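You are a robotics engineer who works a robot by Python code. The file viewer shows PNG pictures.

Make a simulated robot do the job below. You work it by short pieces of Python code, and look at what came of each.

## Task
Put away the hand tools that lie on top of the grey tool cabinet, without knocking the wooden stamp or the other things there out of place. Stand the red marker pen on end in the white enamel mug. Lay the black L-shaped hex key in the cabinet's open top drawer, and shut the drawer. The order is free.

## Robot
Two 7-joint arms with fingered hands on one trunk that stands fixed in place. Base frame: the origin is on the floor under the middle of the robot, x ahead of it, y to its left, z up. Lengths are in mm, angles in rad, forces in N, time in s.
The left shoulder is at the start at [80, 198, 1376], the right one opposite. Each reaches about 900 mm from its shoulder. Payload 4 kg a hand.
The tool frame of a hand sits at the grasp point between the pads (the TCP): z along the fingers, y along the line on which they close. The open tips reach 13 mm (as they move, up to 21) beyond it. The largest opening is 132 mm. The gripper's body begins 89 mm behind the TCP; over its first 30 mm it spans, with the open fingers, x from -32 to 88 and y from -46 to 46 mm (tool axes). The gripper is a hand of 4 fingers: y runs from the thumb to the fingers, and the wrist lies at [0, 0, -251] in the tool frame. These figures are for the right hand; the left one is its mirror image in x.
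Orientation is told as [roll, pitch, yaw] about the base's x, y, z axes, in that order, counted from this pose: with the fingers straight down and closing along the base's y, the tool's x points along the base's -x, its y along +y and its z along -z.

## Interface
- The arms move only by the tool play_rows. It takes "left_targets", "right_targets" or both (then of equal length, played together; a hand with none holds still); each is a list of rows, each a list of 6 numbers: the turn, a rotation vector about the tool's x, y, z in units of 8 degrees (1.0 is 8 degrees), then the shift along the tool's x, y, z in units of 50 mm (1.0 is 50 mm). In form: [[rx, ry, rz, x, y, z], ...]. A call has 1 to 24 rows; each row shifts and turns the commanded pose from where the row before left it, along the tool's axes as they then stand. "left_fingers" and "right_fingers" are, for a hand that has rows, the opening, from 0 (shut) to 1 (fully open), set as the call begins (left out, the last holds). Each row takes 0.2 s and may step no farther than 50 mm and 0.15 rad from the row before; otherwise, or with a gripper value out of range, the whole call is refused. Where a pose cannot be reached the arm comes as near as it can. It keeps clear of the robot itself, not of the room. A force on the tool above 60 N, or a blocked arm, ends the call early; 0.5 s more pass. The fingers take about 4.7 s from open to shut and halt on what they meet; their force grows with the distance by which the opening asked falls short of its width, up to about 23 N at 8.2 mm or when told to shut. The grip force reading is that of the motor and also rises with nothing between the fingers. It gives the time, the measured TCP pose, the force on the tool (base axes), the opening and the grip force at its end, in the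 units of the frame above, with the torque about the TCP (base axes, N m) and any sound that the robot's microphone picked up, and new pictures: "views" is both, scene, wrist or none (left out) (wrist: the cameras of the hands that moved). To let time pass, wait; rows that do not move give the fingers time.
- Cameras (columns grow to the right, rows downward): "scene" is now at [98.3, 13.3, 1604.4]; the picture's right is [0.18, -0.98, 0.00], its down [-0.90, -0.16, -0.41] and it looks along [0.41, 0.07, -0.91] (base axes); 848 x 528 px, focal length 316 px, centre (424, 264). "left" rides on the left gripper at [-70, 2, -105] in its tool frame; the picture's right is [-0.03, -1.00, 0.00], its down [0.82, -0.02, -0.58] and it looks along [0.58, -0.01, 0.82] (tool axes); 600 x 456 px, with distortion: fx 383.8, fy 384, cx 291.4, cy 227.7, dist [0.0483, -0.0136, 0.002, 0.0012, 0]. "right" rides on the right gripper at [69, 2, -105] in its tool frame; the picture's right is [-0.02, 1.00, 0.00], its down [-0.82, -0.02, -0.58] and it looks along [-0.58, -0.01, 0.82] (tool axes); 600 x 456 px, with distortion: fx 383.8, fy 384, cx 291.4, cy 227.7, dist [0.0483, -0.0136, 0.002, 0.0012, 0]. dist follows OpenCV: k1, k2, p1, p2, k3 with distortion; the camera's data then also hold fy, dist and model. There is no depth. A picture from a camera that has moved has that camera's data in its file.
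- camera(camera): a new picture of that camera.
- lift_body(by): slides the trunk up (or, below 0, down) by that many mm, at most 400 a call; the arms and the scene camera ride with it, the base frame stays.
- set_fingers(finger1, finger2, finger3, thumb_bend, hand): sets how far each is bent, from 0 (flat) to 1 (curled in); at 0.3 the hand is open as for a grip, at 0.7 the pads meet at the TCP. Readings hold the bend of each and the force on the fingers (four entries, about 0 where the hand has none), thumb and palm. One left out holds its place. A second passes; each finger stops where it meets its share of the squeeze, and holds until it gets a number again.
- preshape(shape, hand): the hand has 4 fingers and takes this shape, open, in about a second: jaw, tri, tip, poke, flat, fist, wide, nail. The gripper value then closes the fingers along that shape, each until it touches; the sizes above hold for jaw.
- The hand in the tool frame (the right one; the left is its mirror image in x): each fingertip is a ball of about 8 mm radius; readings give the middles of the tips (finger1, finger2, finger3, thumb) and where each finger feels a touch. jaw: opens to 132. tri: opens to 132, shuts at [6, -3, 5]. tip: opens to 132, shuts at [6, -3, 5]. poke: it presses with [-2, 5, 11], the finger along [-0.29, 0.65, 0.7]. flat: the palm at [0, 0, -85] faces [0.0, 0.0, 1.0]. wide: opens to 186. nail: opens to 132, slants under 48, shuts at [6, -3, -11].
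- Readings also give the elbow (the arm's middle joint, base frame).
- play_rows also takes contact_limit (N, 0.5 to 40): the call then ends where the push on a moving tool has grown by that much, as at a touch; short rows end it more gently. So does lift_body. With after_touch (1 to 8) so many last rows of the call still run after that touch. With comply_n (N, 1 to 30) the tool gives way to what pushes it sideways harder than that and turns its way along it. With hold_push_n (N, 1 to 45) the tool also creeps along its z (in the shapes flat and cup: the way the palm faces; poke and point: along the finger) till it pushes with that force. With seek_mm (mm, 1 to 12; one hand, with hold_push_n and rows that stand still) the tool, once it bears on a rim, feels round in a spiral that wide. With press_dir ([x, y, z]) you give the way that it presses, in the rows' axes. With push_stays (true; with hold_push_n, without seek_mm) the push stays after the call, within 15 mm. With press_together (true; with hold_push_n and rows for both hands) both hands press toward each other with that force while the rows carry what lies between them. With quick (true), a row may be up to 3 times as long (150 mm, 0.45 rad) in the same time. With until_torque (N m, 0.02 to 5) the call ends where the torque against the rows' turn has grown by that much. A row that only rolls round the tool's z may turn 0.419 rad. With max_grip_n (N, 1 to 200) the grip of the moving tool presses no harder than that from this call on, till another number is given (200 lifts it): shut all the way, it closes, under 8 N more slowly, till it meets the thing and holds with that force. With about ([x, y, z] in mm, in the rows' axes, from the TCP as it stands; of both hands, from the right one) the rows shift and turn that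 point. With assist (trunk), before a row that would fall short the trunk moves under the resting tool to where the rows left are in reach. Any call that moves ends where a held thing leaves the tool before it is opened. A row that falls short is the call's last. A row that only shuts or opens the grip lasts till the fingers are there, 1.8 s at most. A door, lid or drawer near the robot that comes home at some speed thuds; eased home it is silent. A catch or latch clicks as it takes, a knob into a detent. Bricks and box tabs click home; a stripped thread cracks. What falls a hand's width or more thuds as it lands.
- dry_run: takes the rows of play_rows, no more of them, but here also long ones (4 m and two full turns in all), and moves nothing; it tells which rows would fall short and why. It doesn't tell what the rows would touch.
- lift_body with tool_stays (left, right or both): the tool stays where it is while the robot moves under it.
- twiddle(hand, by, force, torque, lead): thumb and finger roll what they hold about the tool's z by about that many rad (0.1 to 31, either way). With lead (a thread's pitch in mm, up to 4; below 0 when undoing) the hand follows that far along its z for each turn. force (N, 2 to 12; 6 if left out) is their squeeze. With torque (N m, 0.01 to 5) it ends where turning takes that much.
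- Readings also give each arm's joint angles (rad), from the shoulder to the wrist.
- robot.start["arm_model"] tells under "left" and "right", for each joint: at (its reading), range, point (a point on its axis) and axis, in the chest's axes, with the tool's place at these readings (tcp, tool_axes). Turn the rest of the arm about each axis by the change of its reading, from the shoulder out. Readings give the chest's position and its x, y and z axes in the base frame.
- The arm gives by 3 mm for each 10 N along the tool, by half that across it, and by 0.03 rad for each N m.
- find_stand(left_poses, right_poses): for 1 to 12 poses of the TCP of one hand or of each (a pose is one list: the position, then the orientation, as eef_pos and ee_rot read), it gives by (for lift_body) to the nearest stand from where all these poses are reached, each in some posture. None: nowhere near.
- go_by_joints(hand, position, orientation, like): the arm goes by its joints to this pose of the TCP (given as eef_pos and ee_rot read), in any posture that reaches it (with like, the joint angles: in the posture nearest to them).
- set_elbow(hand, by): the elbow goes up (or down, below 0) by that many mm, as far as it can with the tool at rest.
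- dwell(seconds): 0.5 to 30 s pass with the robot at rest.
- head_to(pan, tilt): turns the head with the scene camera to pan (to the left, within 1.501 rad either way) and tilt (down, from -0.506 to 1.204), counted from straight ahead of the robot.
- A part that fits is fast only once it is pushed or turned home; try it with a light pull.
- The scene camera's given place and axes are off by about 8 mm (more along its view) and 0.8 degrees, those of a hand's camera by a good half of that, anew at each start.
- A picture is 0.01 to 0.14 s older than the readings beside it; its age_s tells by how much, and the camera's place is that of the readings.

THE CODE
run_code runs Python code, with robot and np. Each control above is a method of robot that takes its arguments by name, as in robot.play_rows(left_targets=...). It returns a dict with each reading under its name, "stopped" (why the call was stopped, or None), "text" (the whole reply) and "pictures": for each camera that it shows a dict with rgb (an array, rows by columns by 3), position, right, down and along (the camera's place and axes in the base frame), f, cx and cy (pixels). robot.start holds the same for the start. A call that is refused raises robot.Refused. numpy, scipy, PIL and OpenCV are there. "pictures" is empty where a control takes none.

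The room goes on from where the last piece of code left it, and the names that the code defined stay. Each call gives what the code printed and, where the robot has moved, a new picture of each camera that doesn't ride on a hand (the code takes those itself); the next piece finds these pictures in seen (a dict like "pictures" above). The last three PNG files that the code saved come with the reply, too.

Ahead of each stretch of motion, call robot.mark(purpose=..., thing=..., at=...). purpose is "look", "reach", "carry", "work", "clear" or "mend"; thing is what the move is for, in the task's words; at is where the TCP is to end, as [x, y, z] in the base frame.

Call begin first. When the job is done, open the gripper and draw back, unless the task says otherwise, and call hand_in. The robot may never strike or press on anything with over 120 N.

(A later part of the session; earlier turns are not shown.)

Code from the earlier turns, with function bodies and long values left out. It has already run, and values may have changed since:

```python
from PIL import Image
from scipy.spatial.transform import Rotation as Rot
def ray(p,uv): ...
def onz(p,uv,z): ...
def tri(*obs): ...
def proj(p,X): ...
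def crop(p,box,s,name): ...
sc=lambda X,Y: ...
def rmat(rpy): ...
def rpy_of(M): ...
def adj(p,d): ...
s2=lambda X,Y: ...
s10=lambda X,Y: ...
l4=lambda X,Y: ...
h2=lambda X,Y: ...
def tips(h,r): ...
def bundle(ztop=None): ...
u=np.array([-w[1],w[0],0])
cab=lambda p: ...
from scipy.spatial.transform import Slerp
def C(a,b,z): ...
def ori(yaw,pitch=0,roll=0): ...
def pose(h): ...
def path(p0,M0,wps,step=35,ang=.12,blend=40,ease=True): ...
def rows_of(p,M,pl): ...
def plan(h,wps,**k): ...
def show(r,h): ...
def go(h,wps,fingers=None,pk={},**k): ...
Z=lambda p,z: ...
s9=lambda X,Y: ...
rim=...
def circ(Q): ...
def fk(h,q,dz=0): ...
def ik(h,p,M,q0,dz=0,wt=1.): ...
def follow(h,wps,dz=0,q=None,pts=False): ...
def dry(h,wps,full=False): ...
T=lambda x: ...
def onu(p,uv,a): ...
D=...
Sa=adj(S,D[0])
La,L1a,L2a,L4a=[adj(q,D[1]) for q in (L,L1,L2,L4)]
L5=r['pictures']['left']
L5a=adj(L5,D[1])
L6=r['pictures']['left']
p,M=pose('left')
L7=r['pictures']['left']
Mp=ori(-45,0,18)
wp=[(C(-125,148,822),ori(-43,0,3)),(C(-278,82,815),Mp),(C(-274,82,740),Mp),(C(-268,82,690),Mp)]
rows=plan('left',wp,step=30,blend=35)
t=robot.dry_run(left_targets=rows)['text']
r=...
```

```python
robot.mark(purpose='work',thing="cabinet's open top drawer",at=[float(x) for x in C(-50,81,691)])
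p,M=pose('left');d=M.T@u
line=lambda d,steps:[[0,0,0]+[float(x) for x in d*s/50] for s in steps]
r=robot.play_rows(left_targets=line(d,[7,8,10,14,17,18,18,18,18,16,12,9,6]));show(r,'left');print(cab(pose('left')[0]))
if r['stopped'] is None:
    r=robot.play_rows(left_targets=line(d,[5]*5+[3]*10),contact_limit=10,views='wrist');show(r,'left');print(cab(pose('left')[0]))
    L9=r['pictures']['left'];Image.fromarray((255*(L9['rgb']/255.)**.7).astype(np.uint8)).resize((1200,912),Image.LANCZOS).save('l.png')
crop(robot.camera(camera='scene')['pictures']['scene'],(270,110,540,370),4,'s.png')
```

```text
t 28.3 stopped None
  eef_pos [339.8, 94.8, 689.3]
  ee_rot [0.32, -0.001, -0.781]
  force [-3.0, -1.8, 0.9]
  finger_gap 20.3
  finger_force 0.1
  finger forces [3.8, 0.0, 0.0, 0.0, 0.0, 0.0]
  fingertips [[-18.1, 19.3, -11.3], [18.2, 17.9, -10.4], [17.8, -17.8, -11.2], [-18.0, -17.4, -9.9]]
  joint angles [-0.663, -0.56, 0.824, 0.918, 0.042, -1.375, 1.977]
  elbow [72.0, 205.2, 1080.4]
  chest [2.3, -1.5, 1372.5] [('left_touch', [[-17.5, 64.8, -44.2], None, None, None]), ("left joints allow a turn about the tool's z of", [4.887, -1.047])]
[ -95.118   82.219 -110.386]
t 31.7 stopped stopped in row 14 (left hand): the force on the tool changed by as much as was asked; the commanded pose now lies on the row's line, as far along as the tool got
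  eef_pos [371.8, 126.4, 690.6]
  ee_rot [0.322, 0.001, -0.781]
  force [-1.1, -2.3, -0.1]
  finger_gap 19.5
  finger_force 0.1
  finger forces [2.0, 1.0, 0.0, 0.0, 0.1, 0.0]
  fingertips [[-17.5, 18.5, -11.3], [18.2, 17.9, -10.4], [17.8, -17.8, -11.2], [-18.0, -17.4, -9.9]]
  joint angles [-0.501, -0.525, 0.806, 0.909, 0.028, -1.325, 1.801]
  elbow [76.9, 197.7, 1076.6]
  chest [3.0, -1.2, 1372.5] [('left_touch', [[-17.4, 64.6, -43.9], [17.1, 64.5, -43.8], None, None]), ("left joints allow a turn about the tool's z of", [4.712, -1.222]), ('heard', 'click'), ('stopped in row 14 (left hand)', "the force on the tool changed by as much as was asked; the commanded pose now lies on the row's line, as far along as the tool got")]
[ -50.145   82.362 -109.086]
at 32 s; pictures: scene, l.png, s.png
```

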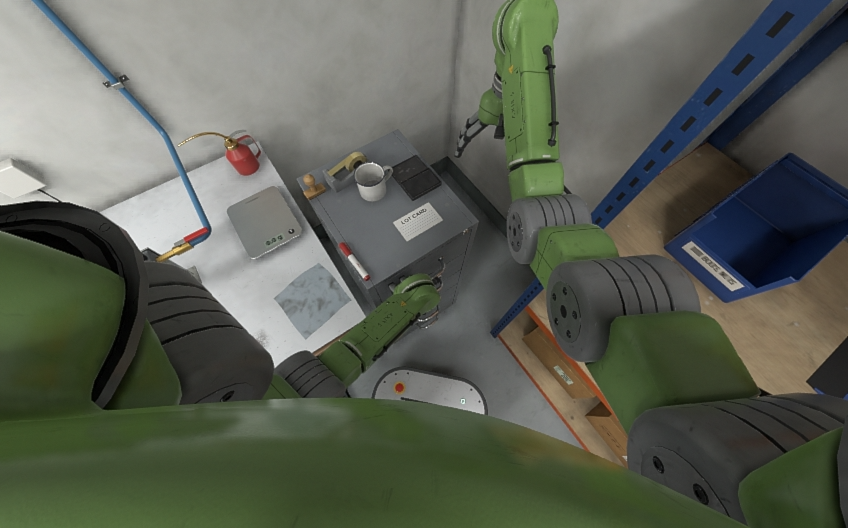

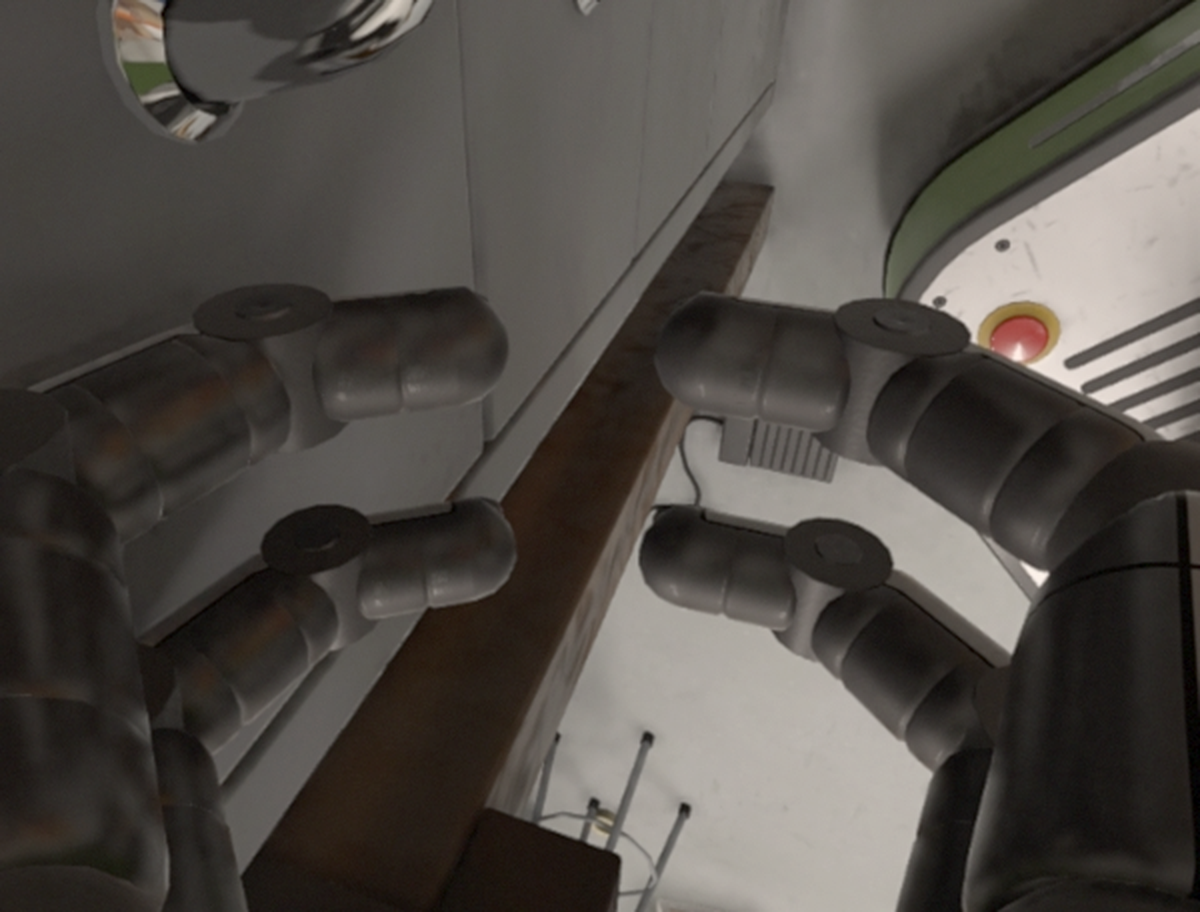

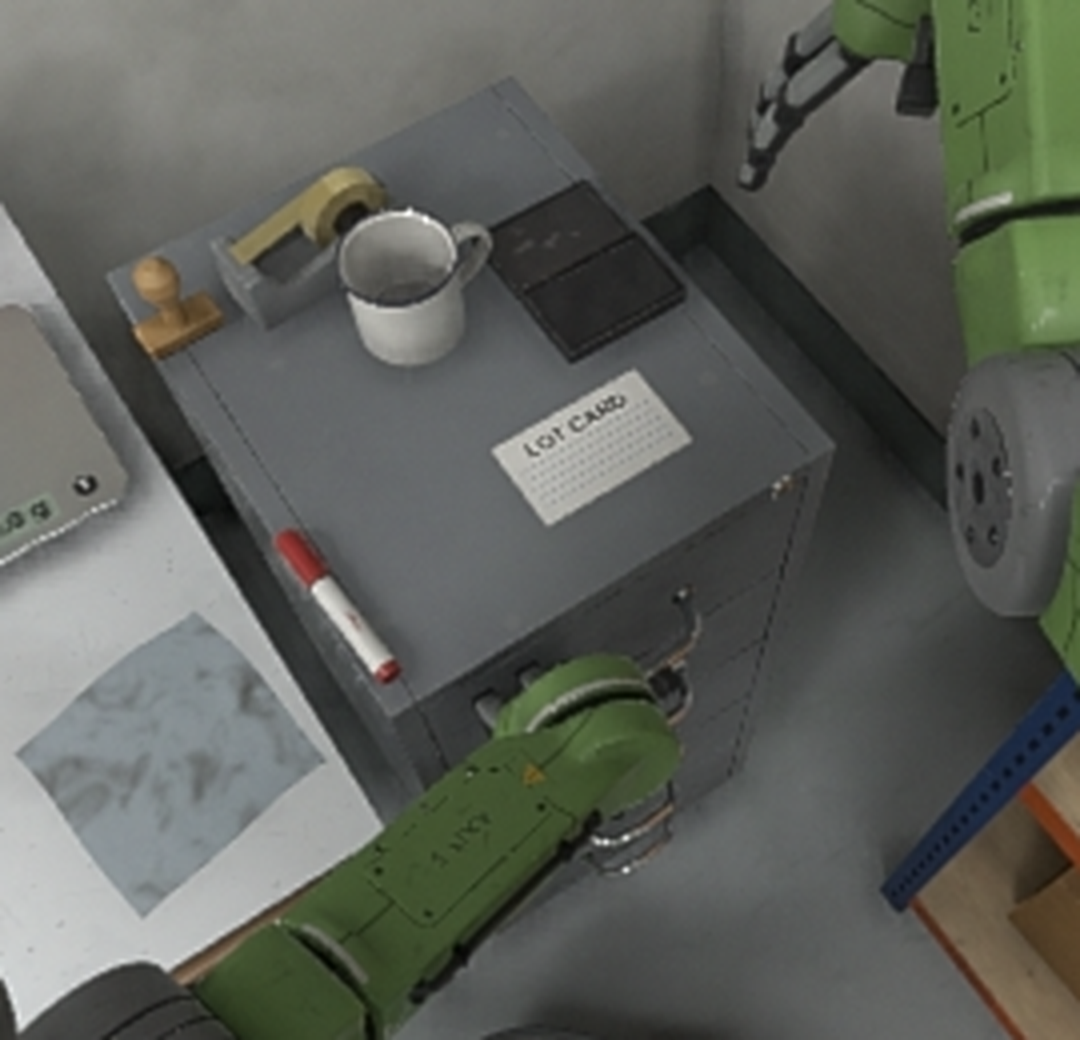

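```python
cap=np.mean([onz(La,l4(160,305),809.5),onz(L1a,h2(157,104),809.5)],0)
tail=np.mean([onz(La,l4(495,685),809),onz(L2a,h2(380,820),809),onz(L4a,h2(403,685),809)],0)
print(onz(La,l4(495,685),809),onz(L2a,h2(380,820),809),onz(L4a,h2(403,685),809))
ax=cap-tail;ax[2]=0;LM=np.linalg.norm(ax);ax/=LM;YM=np.degrees(np.arctan2(ax[1],ax[0]))
print(cap,tail,LM,YM,cab(cap),cab(tail),'cap len',(cap-onz(La,l4(288,457),809.5))@ax)
GM=cap-27*ax
wp=[(C(-78,80,720),Mp),(C(-80,72,815),ori(-40,0,12)),(C(-50,60,860),ori(-22,0,6)),(Z(GM,865),ori(YM))]
rows=plan('left',wp,step=32,ang=.135,blend=32)
t=robot.dry_run(left_targets=rows)['text'];print(len(rows),t)
if t.startswith('every'):
    robot.mark(purpose='reach',thing="red marker pen",at=[float(x) for x in Z(GM,799)])
    r=robot.play_rows(left_targets=rows,left_fingers=33/132,views='wrist');show(r,'left')
    L10=r['pictures']['left'];Image.fromarray((255*(L10['rgb']/255.)**.7).astype(np.uint8)).resize((1200,912),Image.LANCZOS).save('l.png')
```

```text
[373.719 223.702 809.   ] [376.965 224.73  809.   ] [378.188 226.543 809.   ]
[462.33  324.152 809.5  ] [376.291 224.992 809.   ] 131.2845840858068 49.052590384676385 [153.466   5.913   9.814] [22.539 15.598  9.314] cap len 47.834393975719095
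17 every row is in reach
left fingertips at the last pose, as now bent (base frame): [[445.0, 331.0, 874.0], [421.0, 304.0, 874.0], [448.0, 280.0, 874.0], [472.0, 308.0, 873.0]]
t 35.5 stopped None
  eef_pos [445.6, 304.9, 863.2]
  ee_rot [-0.006, 0.009, 0.856]
  force [0.5, -0.2, 0.3]
  finger_gap 30.4
  finger_force 0.0
  finger forces [0.0, 0.0, 0.1, 0.1, 0.0, 0.0]
  fingertips [[-17.8, 25.5, -11.0], [18.4, 24.8, -11.4], [18.2, -24.1, -11.4], [-17.8, -25.0, -10.0]]
  joint angles [0.293, -0.485, 1.356, 0.728, 0.649, -1.957, 2.773]
  elbow [149.6, 219.5, 1142.8]
  chest [3.0, 1.0, 1372.9] [("left joints allow a turn about the tool's z of", [5.934, -0.175])]
at 35 s; pictures: scene, l.png
```

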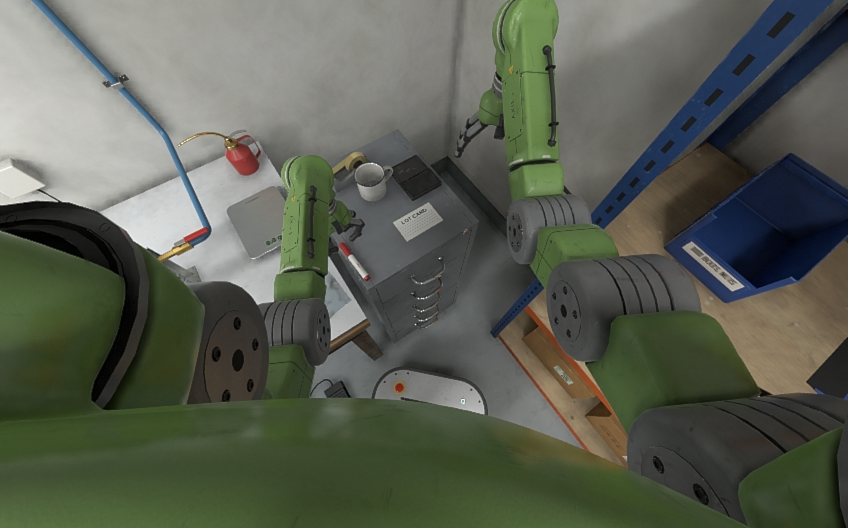

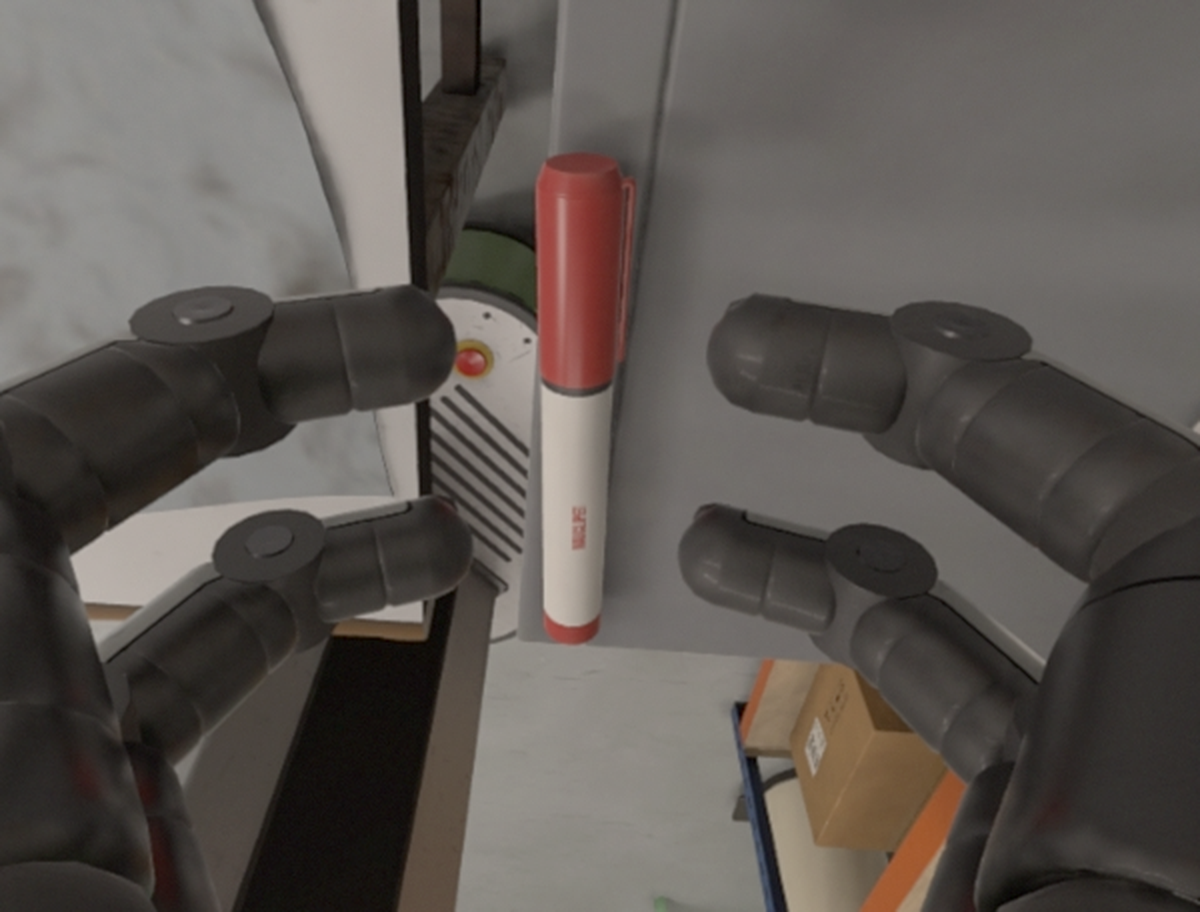

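```python
r=robot.camera(camera='left');L10=r['pictures']['left']
L10a=adj(L10,D[1]);p,M=pose('left');Mv=ori(YM);T=lambda x:(Mv.T@(x-p)).round(1)
for n,a,z in [('end',(582,163),809.5),('capL',(536,200),809.5),('capR',(624,200),809.5),('clip',(635,182),812),('clip2',(624,360),812),('stepL',(541,375),809.5),('stepR',(615,375),809.5),('bodyL',(543,605),809),('bodyR',(602,605),809),('tail',(572,643),816),('edge',(556,60),799.5),('corner',(518,640),799.5)]:
    print(n,T(onz(L10a,h2(*a),z)))
def onx(pic,uv,x):
    o,d=ray(pic,uv);o=M.T@(o-p);d=M.T@d;return (o+d*(x-o[0])/d[0]).round(1)
print([onx(L10a,h2(*a),x) for a,x in [((456,343),-18),((707,352),-18),((473,548),18),((678,555),18)]])
crop(L10,(240,60,350,220),7,'l.png')
```

```text
end [-25.1   2.5  53.7]
capL [-17.7  11.6  53.7]
capR [-18.2  -6.2  53.7]
clip [-22.5  -8.   51.2]
clip2 [17.1 -8.2 51.2]
stepL [23.  10.8 53.7]
stepR [22.5 -6.5 53.7]
bodyL [101.1  10.7  54.2]
bodyR [100.6  -6.6  54.2]
tail [109.3   2.   47.2]
edge [-41.4   8.   63.7]
corner [127.9  19.4  63.7]
[array([-18. ,  19.3,  -9. ]), array([-18. , -15. ,  -9.7]), array([ 18. ,  18.8, -10.9]), array([ 18. , -14.4, -11.4])]
at 35 s; pictures: l.png
```

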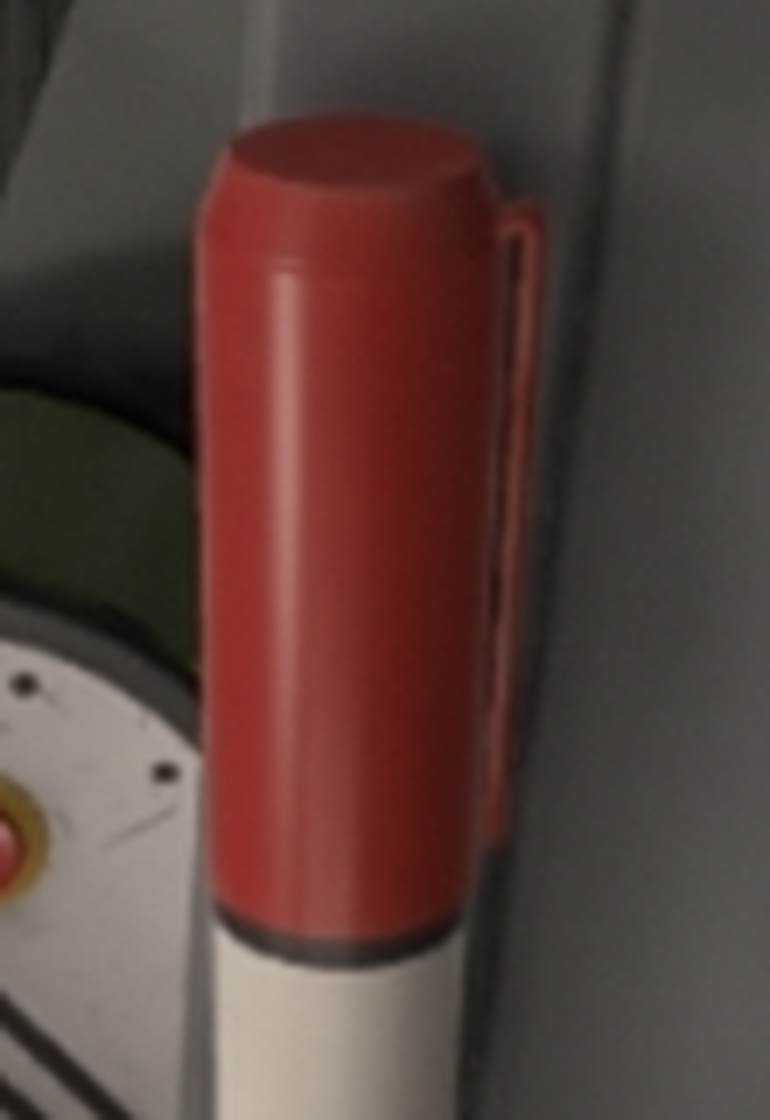

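```python
p,M=pose('left');GM=p+Mv@np.array([4,-.5,0])
r=go('left',[(Z(GM,835),M),(Z(GM,798),M)],pk=dict(step=18),views='wrist')
L11=r['pictures']['left'];Image.fromarray((255*(L11['rgb']/255.)**.7).astype(np.uint8)).resize((1200,912),Image.LANCZOS).save('l.png')
```

```text
rows 5
t 37.1 stopped None
  eef_pos [444.4, 302.0, 798.9]
  ee_rot [-0.005, 0.009, 0.854]
  force [0.0, 0.1, 0.1]
  finger_gap 30.4
  finger_force 0.1
  finger forces [0.0, 0.0, 0.1, 0.0, 0.1, 0.0]
  fingertips [[-17.8, 25.5, -11.0], [18.4, 24.8, -11.4], [18.2, -24.1, -11.4], [-17.8, -25.0, -10.0]]
  joint angles [0.284, -0.389, 1.141, 0.71, 0.555, -1.765, 2.686]
  elbow [154.5, 218.4, 1122.8]
  chest [2.7, 0.8, 1372.8] [("left joints allow a turn about the tool's z of", [5.76, -0.349])]
at 37 s; pictures: scene, l.png
```

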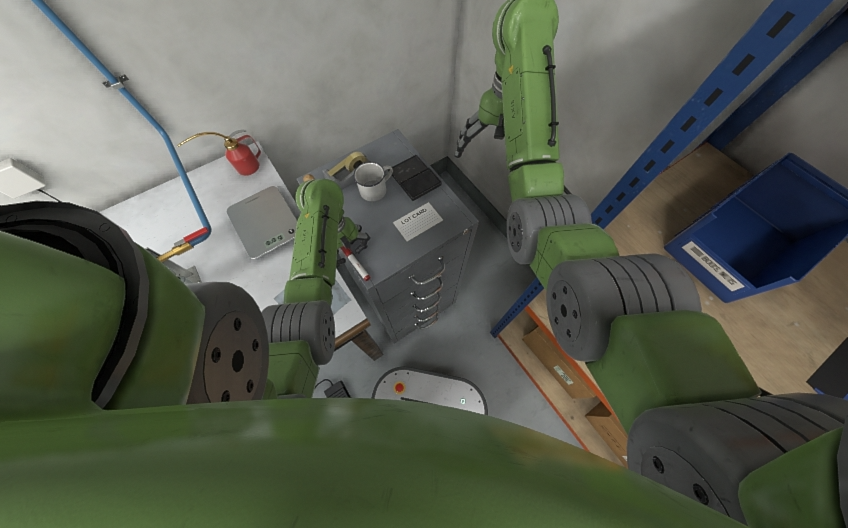

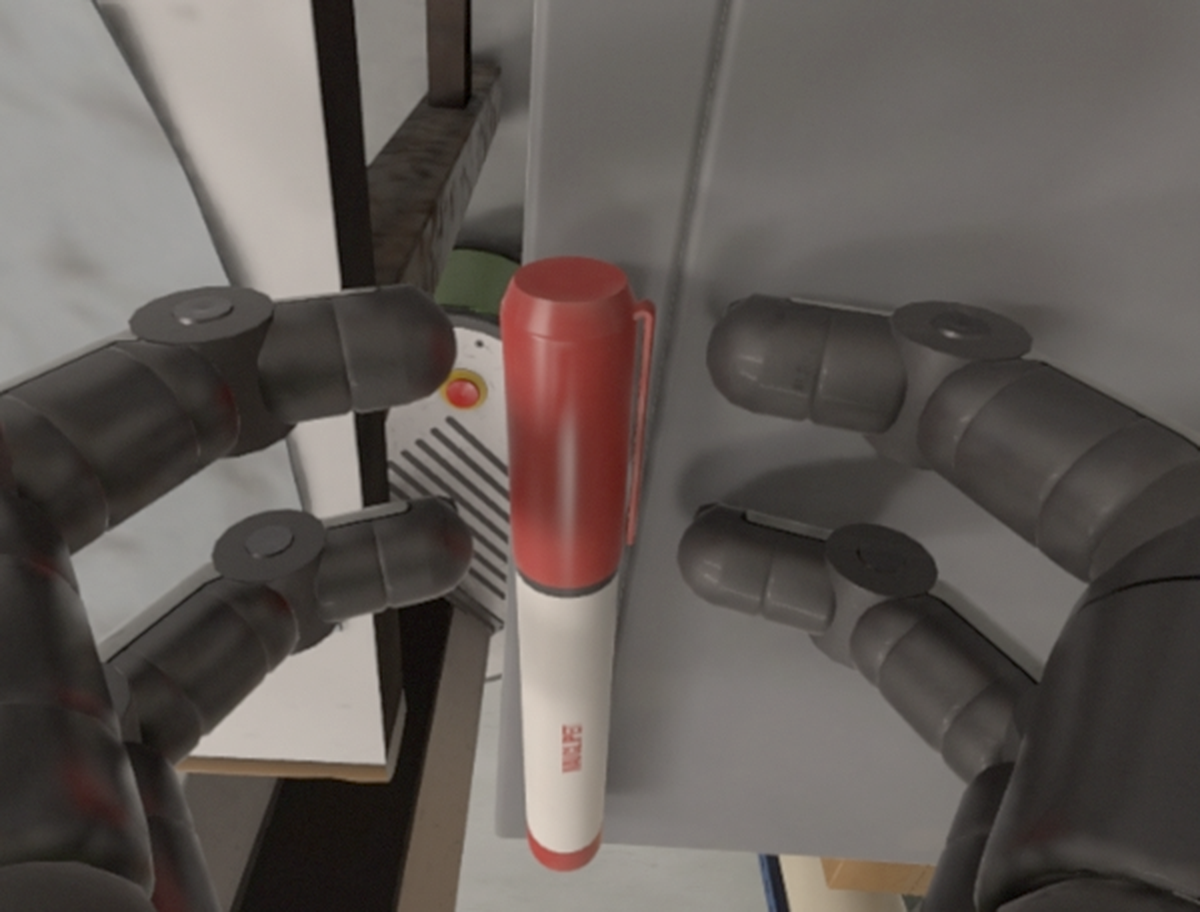

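```python
r=robot.play_rows(left_targets=[[0,0,0,0,0,1.8/50]]+[[0]*6]*4,left_fingers=0,max_grip_n=7,views='wrist');show(r,'left')
L12=r['pictures']['left'];Image.fromarray((255*(L12['rgb']/255.)**.7).astype(np.uint8)).resize((1200,912),Image.LANCZOS).save('l.png')
for hh in (76,80,84): print(hh,circ(np.array([onz(Sa,a,799.5+hh) for a in rim])))
print('base',circ(np.array([onz(Sa,s9(*a),803) for a in [(587,530),(620,580),(690,604),(760,587),(805,545),(822,490)]])))
MUG=np.array([662,286,0.])
for yaw in (-10,-20,-30):
    wp=[(Z(GM,850),ori(YM)),(np.array([520,298,950.]),ori(20,-35)),(Z(MUG,1015),ori(yaw,-90)),(Z(MUG,910),ori(yaw,-90))]
    dry('left',wp);follow('left',wp,pts=True)
```

```text
t 38.6 stopped None
  eef_pos [441.6, 301.3, 796.8]
  ee_rot [-0.007, 0.011, 0.854]
  force [-1.3, 1.0, 1.0]
  finger_gap 16.2
  finger_force 6.6
  finger forces [4.3, 5.6, 4.8, 0.0, 3.1, 0.1]
  fingertips [[-18.0, 13.9, -12.0], [17.8, 15.2, -11.3], [17.9, -12.9, -13.2], [-18.3, -16.0, -12.1]]
  joint angles [0.286, -0.386, 1.134, 0.707, 0.552, -1.758, 2.681]
  elbow [151.9, 220.3, 1118.4]
  chest [2.7, 2.5, 1373.3] [('left_mean force', [-0.35, 0.46, 1.55]), ('left_touch', [[-17.5, 7.9, -11.4], [19.1, 11.0, -9.7], [17.9, -7.9, -13.4], [-18.8, -10.8, -13.4]]), ('right_mean force', [0.08, 0.06, 0.05]), ("left joints allow a turn about the tool's z of", [5.76, -0.349])]
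76 (array([665.186, 287.234]), np.float64(43.93789460049516))
80 (array([662.047, 285.751]), np.float64(43.69603166609292))
84 (array([658.909, 284.268]), np.float64(43.45416873169412))
base (array([662.816, 286.565]), np.float64(40.55158545945917))
every row is in reach
[443. 302. 850.] [ 0.28 -0.46  1.29  0.75  0.62 -1.92  2.77] err 0.0 dq 0.08 [   7.  178. 1223.] [ 150.  219. 1136.] [ 244.  245. 1101.] [ 443.  302. 1101.]
[520. 298. 950.] [ 0.16 -0.72  1.24  1.28  0.29 -1.43  2.17] err 0.0 dq 0.1 [ -31.  181. 1247.] [  83.  199. 1120.] [ 185.  216. 1108.] [ 385.  249. 1156.]
[ 662.  286. 1015.] [ 0.37 -0.11  0.34  1.34  1.73 -0.63  0.16] err 0.1 dq 0.29 [  62.  192. 1207.] [ 130.  219. 1051.] [ 221.  254. 1015.] [ 415.  330. 1015.]
[662. 286. 910.] [ 0.37  0.13  0.05  1.05  2.27 -0.74 -0.42] err 0.1 dq 0.2 [  98.  206. 1207.] [ 159.  230. 1048.] [233. 259. 981.] [415. 330. 910.]
every row is in reach
[443. 302. 850.] [ 0.28 -0.46  1.29  0.75  0.62 -1.92  2.77] err 0.0 dq 0.08 [   7.  178. 1223.] [ 150.  219. 1136.] [ 244.  245. 1101.] [ 443.  302. 1101.]
[520. 298. 950.] [ 0.16 -0.72  1.24  1.28  0.29 -1.43  2.17] err 0.0 dq 0.1 [ -31.  181. 1247.] [  83.  199. 1120.] [ 185.  216. 1108.] [ 385.  249. 1156.]
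[ 662.  286. 1015.] [ 0.46 -0.06  0.43  1.16  1.86 -0.95  0.2 ] err 0.0 dq 0.24 [  69.  194. 1206.] [ 154.  236. 1063.] [ 240.  279. 1023.] [ 426.  372. 1015.]
[662. 286. 910.] [ 0.46  0.19  0.14  0.84  2.2  -1.03 -0.25] err 0.0 dq 0.16 [ 107.  213. 1209.] [ 187.  253. 1062.] [255. 287. 991.] [426. 372. 910.]
every row is in reach
[443. 302. 850.] [ 0.28 -0.46  1.29  0.75  0.62 -1.92  2.77] err 0.0 dq 0.08 [   7.  178. 1223.] [ 150.  219. 1136.] [ 244.  245. 1101.] [ 443.  302. 1101.]
[520. 298. 950.] [ 0.16 -0.72  1.24  1.28  0.29 -1.43  2.17] err 0.0 dq 0.1 [ -31.  181. 1247.] [  83.  199. 1120.] [ 185.  216. 1108.] [ 385.  249. 1156.]
[ 662.  286. 1015.] [ 0.53  0.05  0.46  0.97  1.96 -1.24  0.24] err 0.0 dq 0.21 [  86.  203. 1206.] [ 184.  260. 1077.] [ 266.  308. 1033.] [ 444.  412. 1015.]
[662. 286. 910.] [ 0.53  0.37  0.12  0.59  2.2  -1.32 -0.18] err 0.1 dq 0.16 [ 131.  229. 1217.] [ 226.  285. 1085.] [ 286.  319. 1008.] [444. 412. 910.]
at 39 s; pictures: scene, l.png
```

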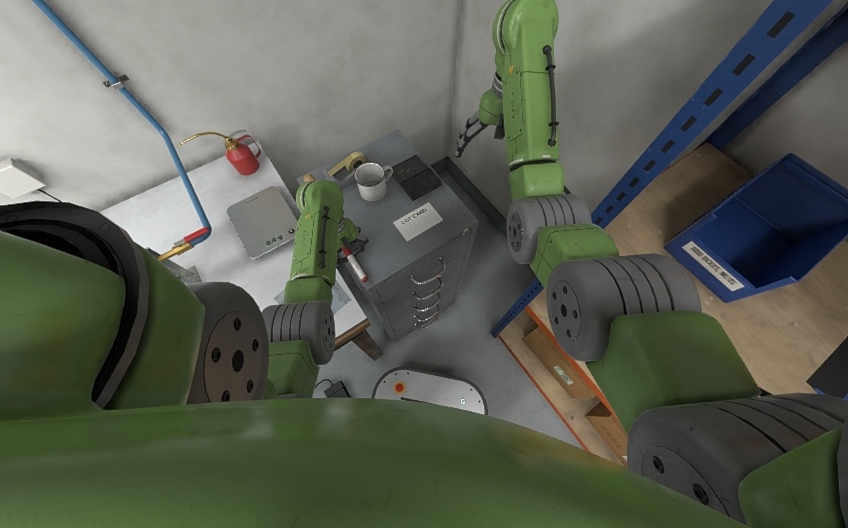

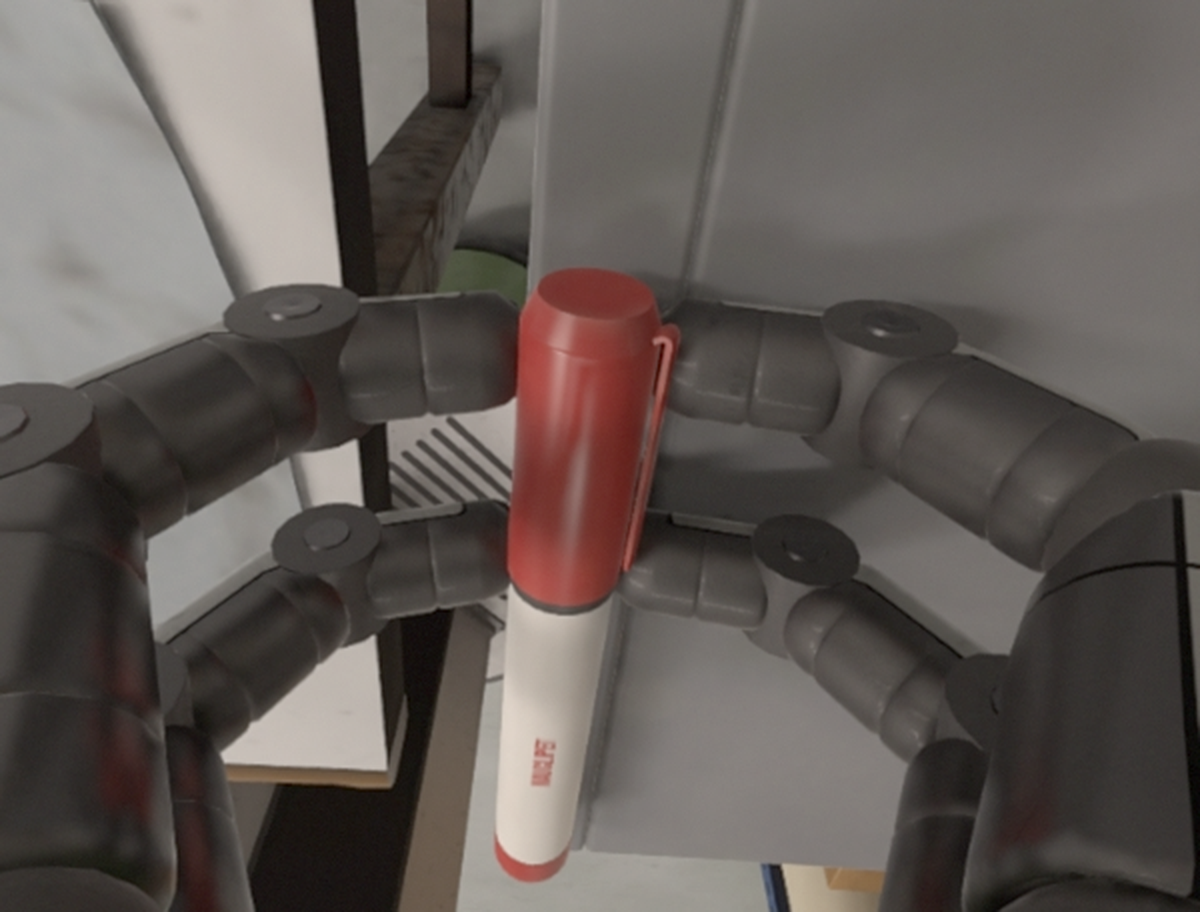

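```python
robot.mark(purpose='carry',thing="red marker pen",at=[672.,282.,910.])
r=robot.play_rows(left_targets=[[0,0,0,0,0,-s/50] for s in (6,8,10,12,12)],views='both');show(r,'left')
r=robot.camera(camera='left');L13=r['pictures']['left'];Image.fromarray((255*(L13['rgb']/255.)**.7).astype(np.uint8)).resize((1200,912),Image.LANCZOS).save('l.png')
S13=robot.camera(camera='scene')['pictures']['scene'];crop(S13,(305,190,405,290),10,'s.png')
```

```text
t 40.1 stopped None
  eef_pos [445.5, 302.8, 843.1]
  ee_rot [-0.006, 0.006, 0.855]
  force [-0.1, 0.2, 0.2]
  finger_gap 15.3
  finger_force 7.0
  finger forces [4.0, 5.5, 5.5, 0.0, 3.5, 0.1]
  fingertips [[-18.0, 13.9, -12.0], [17.8, 15.2, -11.3], [18.1, -13.9, -12.0], [-18.3, -16.0, -12.1]]
  joint angles [0.286, -0.459, 1.281, 0.74, 0.618, -1.899, 2.749]
  elbow [149.4, 218.4, 1135.5]
  chest [3.1, 2.0, 1373.3] [('left_touch', [[-17.9, 8.0, -13.5], [17.8, 9.9, -11.7], [18.3, -7.2, -13.1], [-19.5, -10.4, -15.1]]), ("left joints allow a turn about the tool's z of", [5.934, -0.349])]
at 40 s; pictures: scene, l.png, s.png
```

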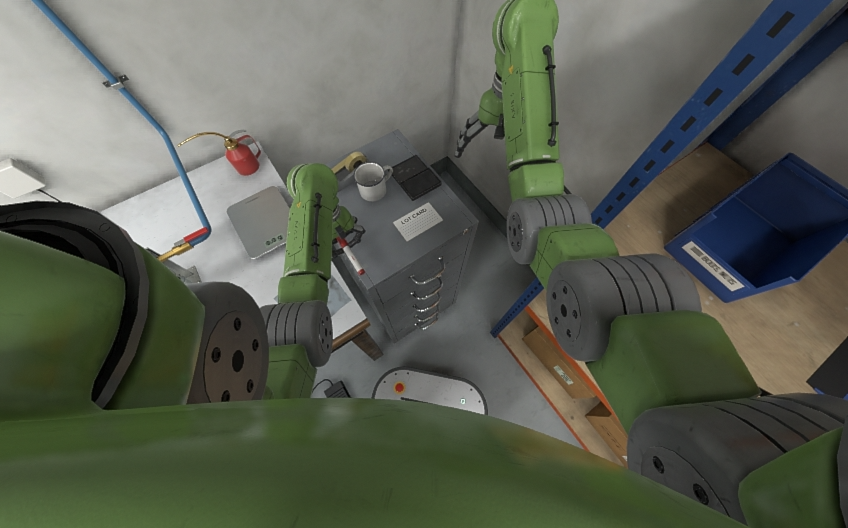

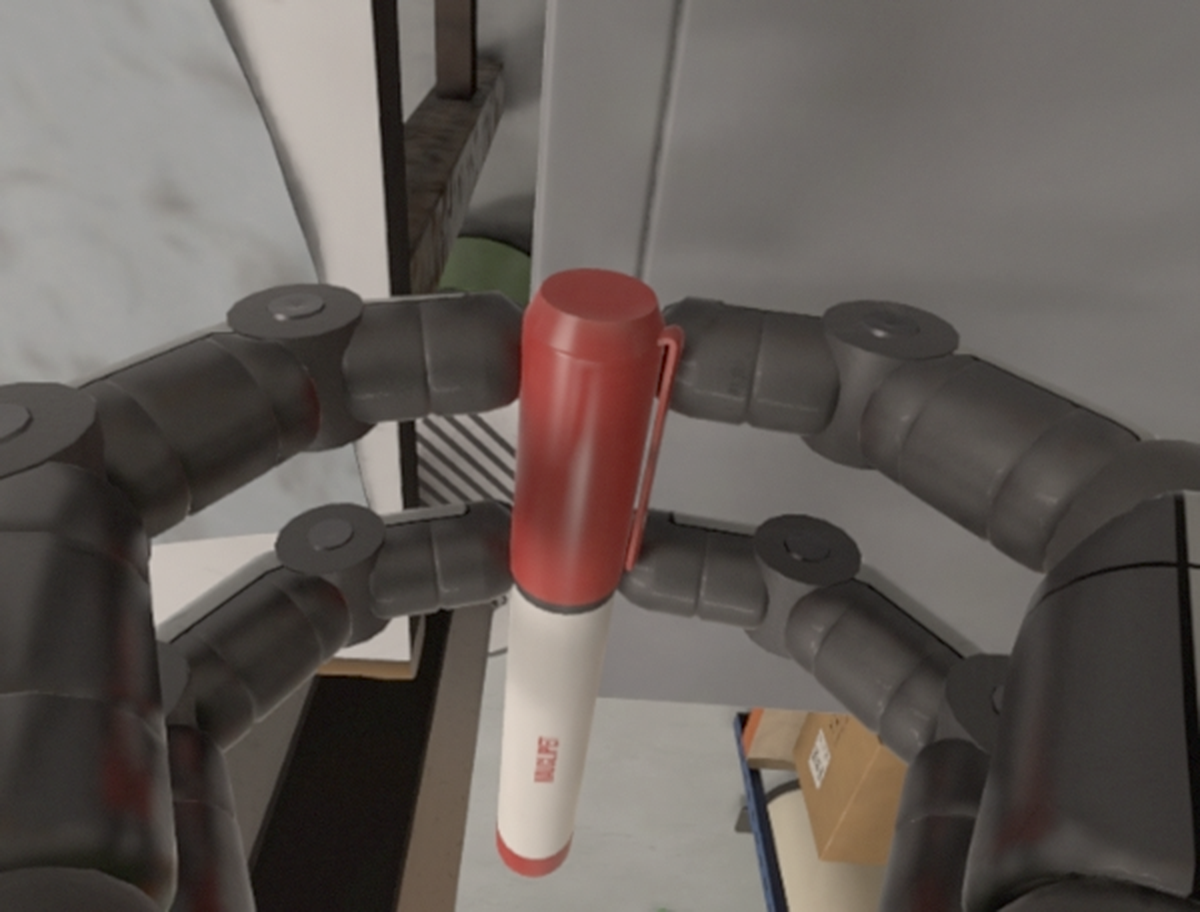

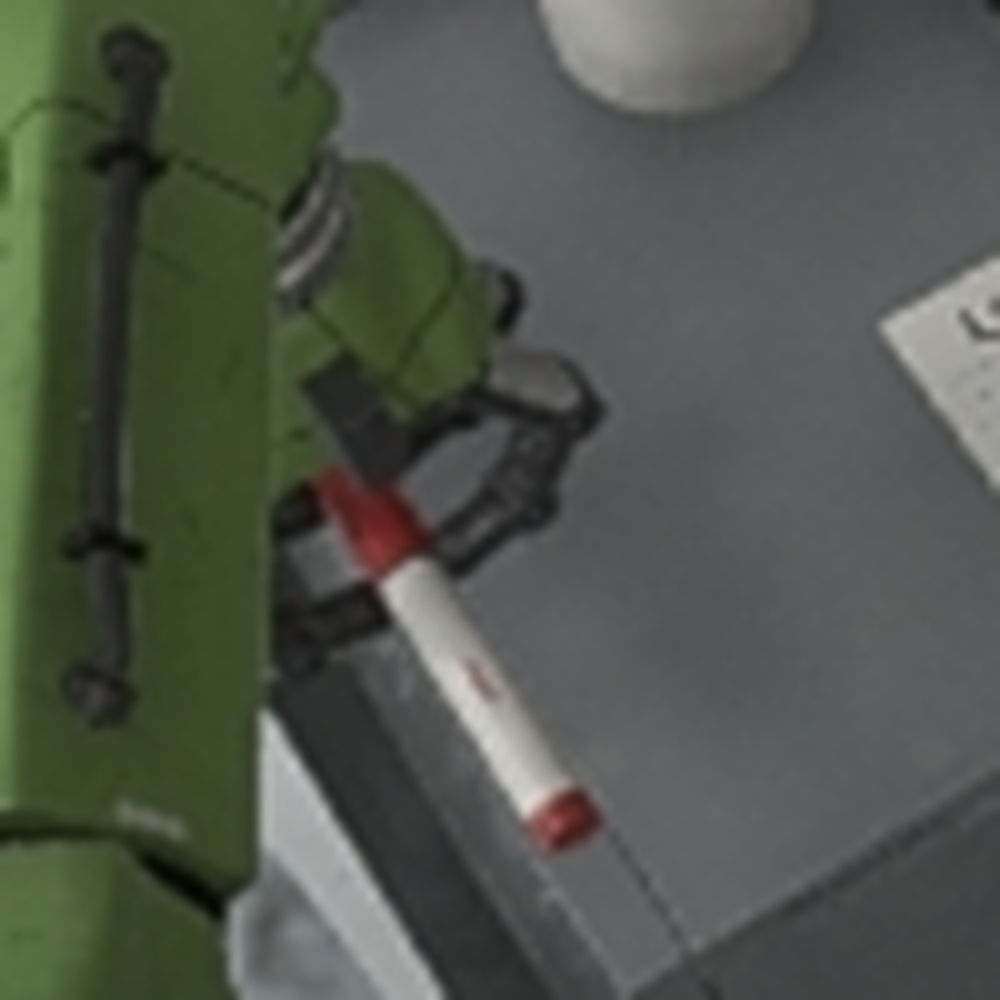

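```python
p,M=pose('left');L13a=adj(L13,D[1]);S13a=adj(S13,D[0])
def tray(pic,uv):
    o,d=ray(pic,uv);return M.T@(o-p)-[0,2.2,0],M.T@d
o,d=tray(L13a,h2(599,293));capT=o+d*(-13.5-o[2])/d[2]
o,d=tray(L13a,h2(534,848));ts=np.linspace(150,260,1000);tailT=o+d*ts[np.argmin(abs(np.linalg.norm(o+ts[:,None]*d-capT,axis=1)-135))]
print(capT,tailT,M.T@(tri((L13a,h2(534,848)),(S13a,(305+57.0-.45,190+82.7-.45)))[0]-p))
aT=(tailT-capT)/np.linalg.norm(tailT-capT);print(aT)
def upright(yaw):
    B=ori(yaw,-90);v=B@aT;c=np.cross(v,[0,0,-1.]);return Rot.from_rotvec(c/np.linalg.norm(c)*np.arcsin(np.linalg.norm(c))).as_matrix()@B
Mu=upright(-14);H=Z(MUG,908)-Mu@tailT;print(H)
sl=Slerp([0,1],Rot.from_matrix([M,Mu]))
wp=[(np.array([470,300,925.]),sl(.25).as_matrix()),(np.array([585,290,1008.]),sl(.72).as_matrix()),(H,Mu)]
pl=path(p,M,wp,step=30,ang=.11,blend=60)
for a,B in pl:print(a.round(0),(a+B@tailT).round(0))
rows=rows_of(p,M,pl+[(H-[0,0,108],Mu)]);print(len(rows),robot.dry_run(left_targets=rows)['text'])
follow('left',wp+[(H-[0,0,108],Mu)],pts=True)
print('roll',onz(Sa,s9(545,175),885),'cutter',onz(Sa,s9(340,430),850),'stamp',onz(Sa,sc(155,275),870))
```

```text
[-27.816  -2.21  -13.5  ] [106.837   7.573 -11.781] [103.778   9.133 -13.433]
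[0.997 0.072 0.013]
[ 674.797  282.997 1014.946]
[448. 302. 853.] [370. 229. 861.]
[454. 302. 872.] [372. 232. 871.]
[460. 301. 891.] [376. 235. 880.]
[468. 300. 908.] [382. 239. 888.]
[477. 299. 924.] [391. 242. 894.]
[489. 298. 937.] [403. 246. 898.]
[502. 297. 948.] [418. 250. 900.]
[517. 296. 959.] [435. 254. 902.]
[531. 295. 969.] [453. 258. 904.]
[546. 293. 980.] [473. 262. 907.]
[560. 292. 990.] [493. 266. 910.]
[575. 291. 998.] [515. 270. 912.]
[ 592.  290. 1005.] [538. 274. 912.]
[ 609.  288. 1009.] [564. 277. 912.]
[ 628.  287. 1011.] [591. 280. 910.]
[ 646.  285. 1013.] [619. 283. 909.]
[ 665.  284. 1014.] [648. 285. 908.]
[ 675.  283. 1015.] [662. 286. 908.]
19 every row is in reach
left fingertips at the last pose, as now bent (base frame): [[666.0, 301.0, 924.0], [666.0, 300.0, 888.0], [658.0, 272.0, 890.0], [659.0, 271.0, 926.0]]
[470. 300. 925.] [ 0.29 -0.79  1.34  1.21  0.55 -1.64  2.43] err 0.0 dq 0.13 [ -35.  164. 1255.] [  79.  198. 1131.] [ 178.  227. 1115.] [ 373.  285. 1156.]
[ 585.  290. 1008.] [ 0.36 -0.63  0.97  1.41  0.82 -0.86  1.41] err 0.0 dq 0.17 [ -14.  163. 1238.] [  70.  195. 1092.] [ 166.  231. 1074.] [ 357.  304. 1112.]
[ 675.  283. 1015.] [ 0.39 -0.07  0.4   1.22  1.76 -0.74  0.26] err 0.1 dq 0.25 [  68.  193. 1206.] [ 150.  227. 1059.] [ 239.  265. 1021.] [ 431.  344. 1018.]
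[675. 283. 907.] [ 0.39  0.18  0.09  0.92  2.24 -0.84 -0.29] err 0.0 dq 0.14 [ 107.  210. 1208.] [ 181.  241. 1057.] [253. 270. 987.] [431. 344. 910.]
roll [722.806 343.097 885.   ] cutter [635.927 394.908 850.   ] stamp [622.037 457.056 870.   ]
at 40 s; pictures: scene
```

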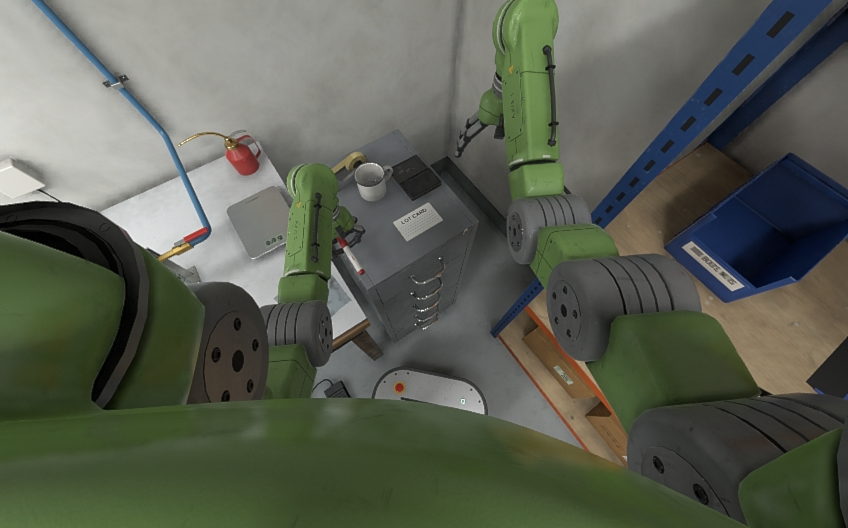

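```python
r=robot.play_rows(left_targets=rows[:-1]);show(r,'left')
r=robot.camera(camera='left');L14=r['pictures']['left'];Image.fromarray((255*(L14['rgb']/255.)**.8).astype(np.uint8)).resize((1200,912),Image.LANCZOS).save('l.png')
S14=robot.camera(camera='scene')['pictures']['scene'];crop(S14,(280,90,430,240),7,'s.png')
```

```text
t 44.6 stopped None
  eef_pos [673.2, 284.9, 1014.2]
  ee_rot [-1.311, -1.496, 1.072]
  force [-0.4, 0.6, -0.2]
  finger_gap 14.8
  finger_force 7.0
  finger forces [3.5, 5.2, 4.7, 0.0, 4.2, 0.0]
  fingertips [[-18.0, 13.9, -12.0], [17.8, 15.3, -10.7], [17.8, -12.9, -10.9], [-18.3, -16.0, -12.1]]
  joint angles [0.398, -0.063, 0.339, 1.304, 1.724, -0.742, 0.3]
  elbow [144.0, 223.9, 1057.3]
  chest [3.1, 2.1, 1373.2] [('left_touch', [[-18.5, 8.4, -13.2], [16.7, 10.1, -11.3], [17.6, -8.0, -12.3], [-19.1, -10.5, -15.0]]), ("left joints allow a turn about the tool's z of", [3.316, -3.316])]
at 45 s; pictures: scene, l.png, s.png
```

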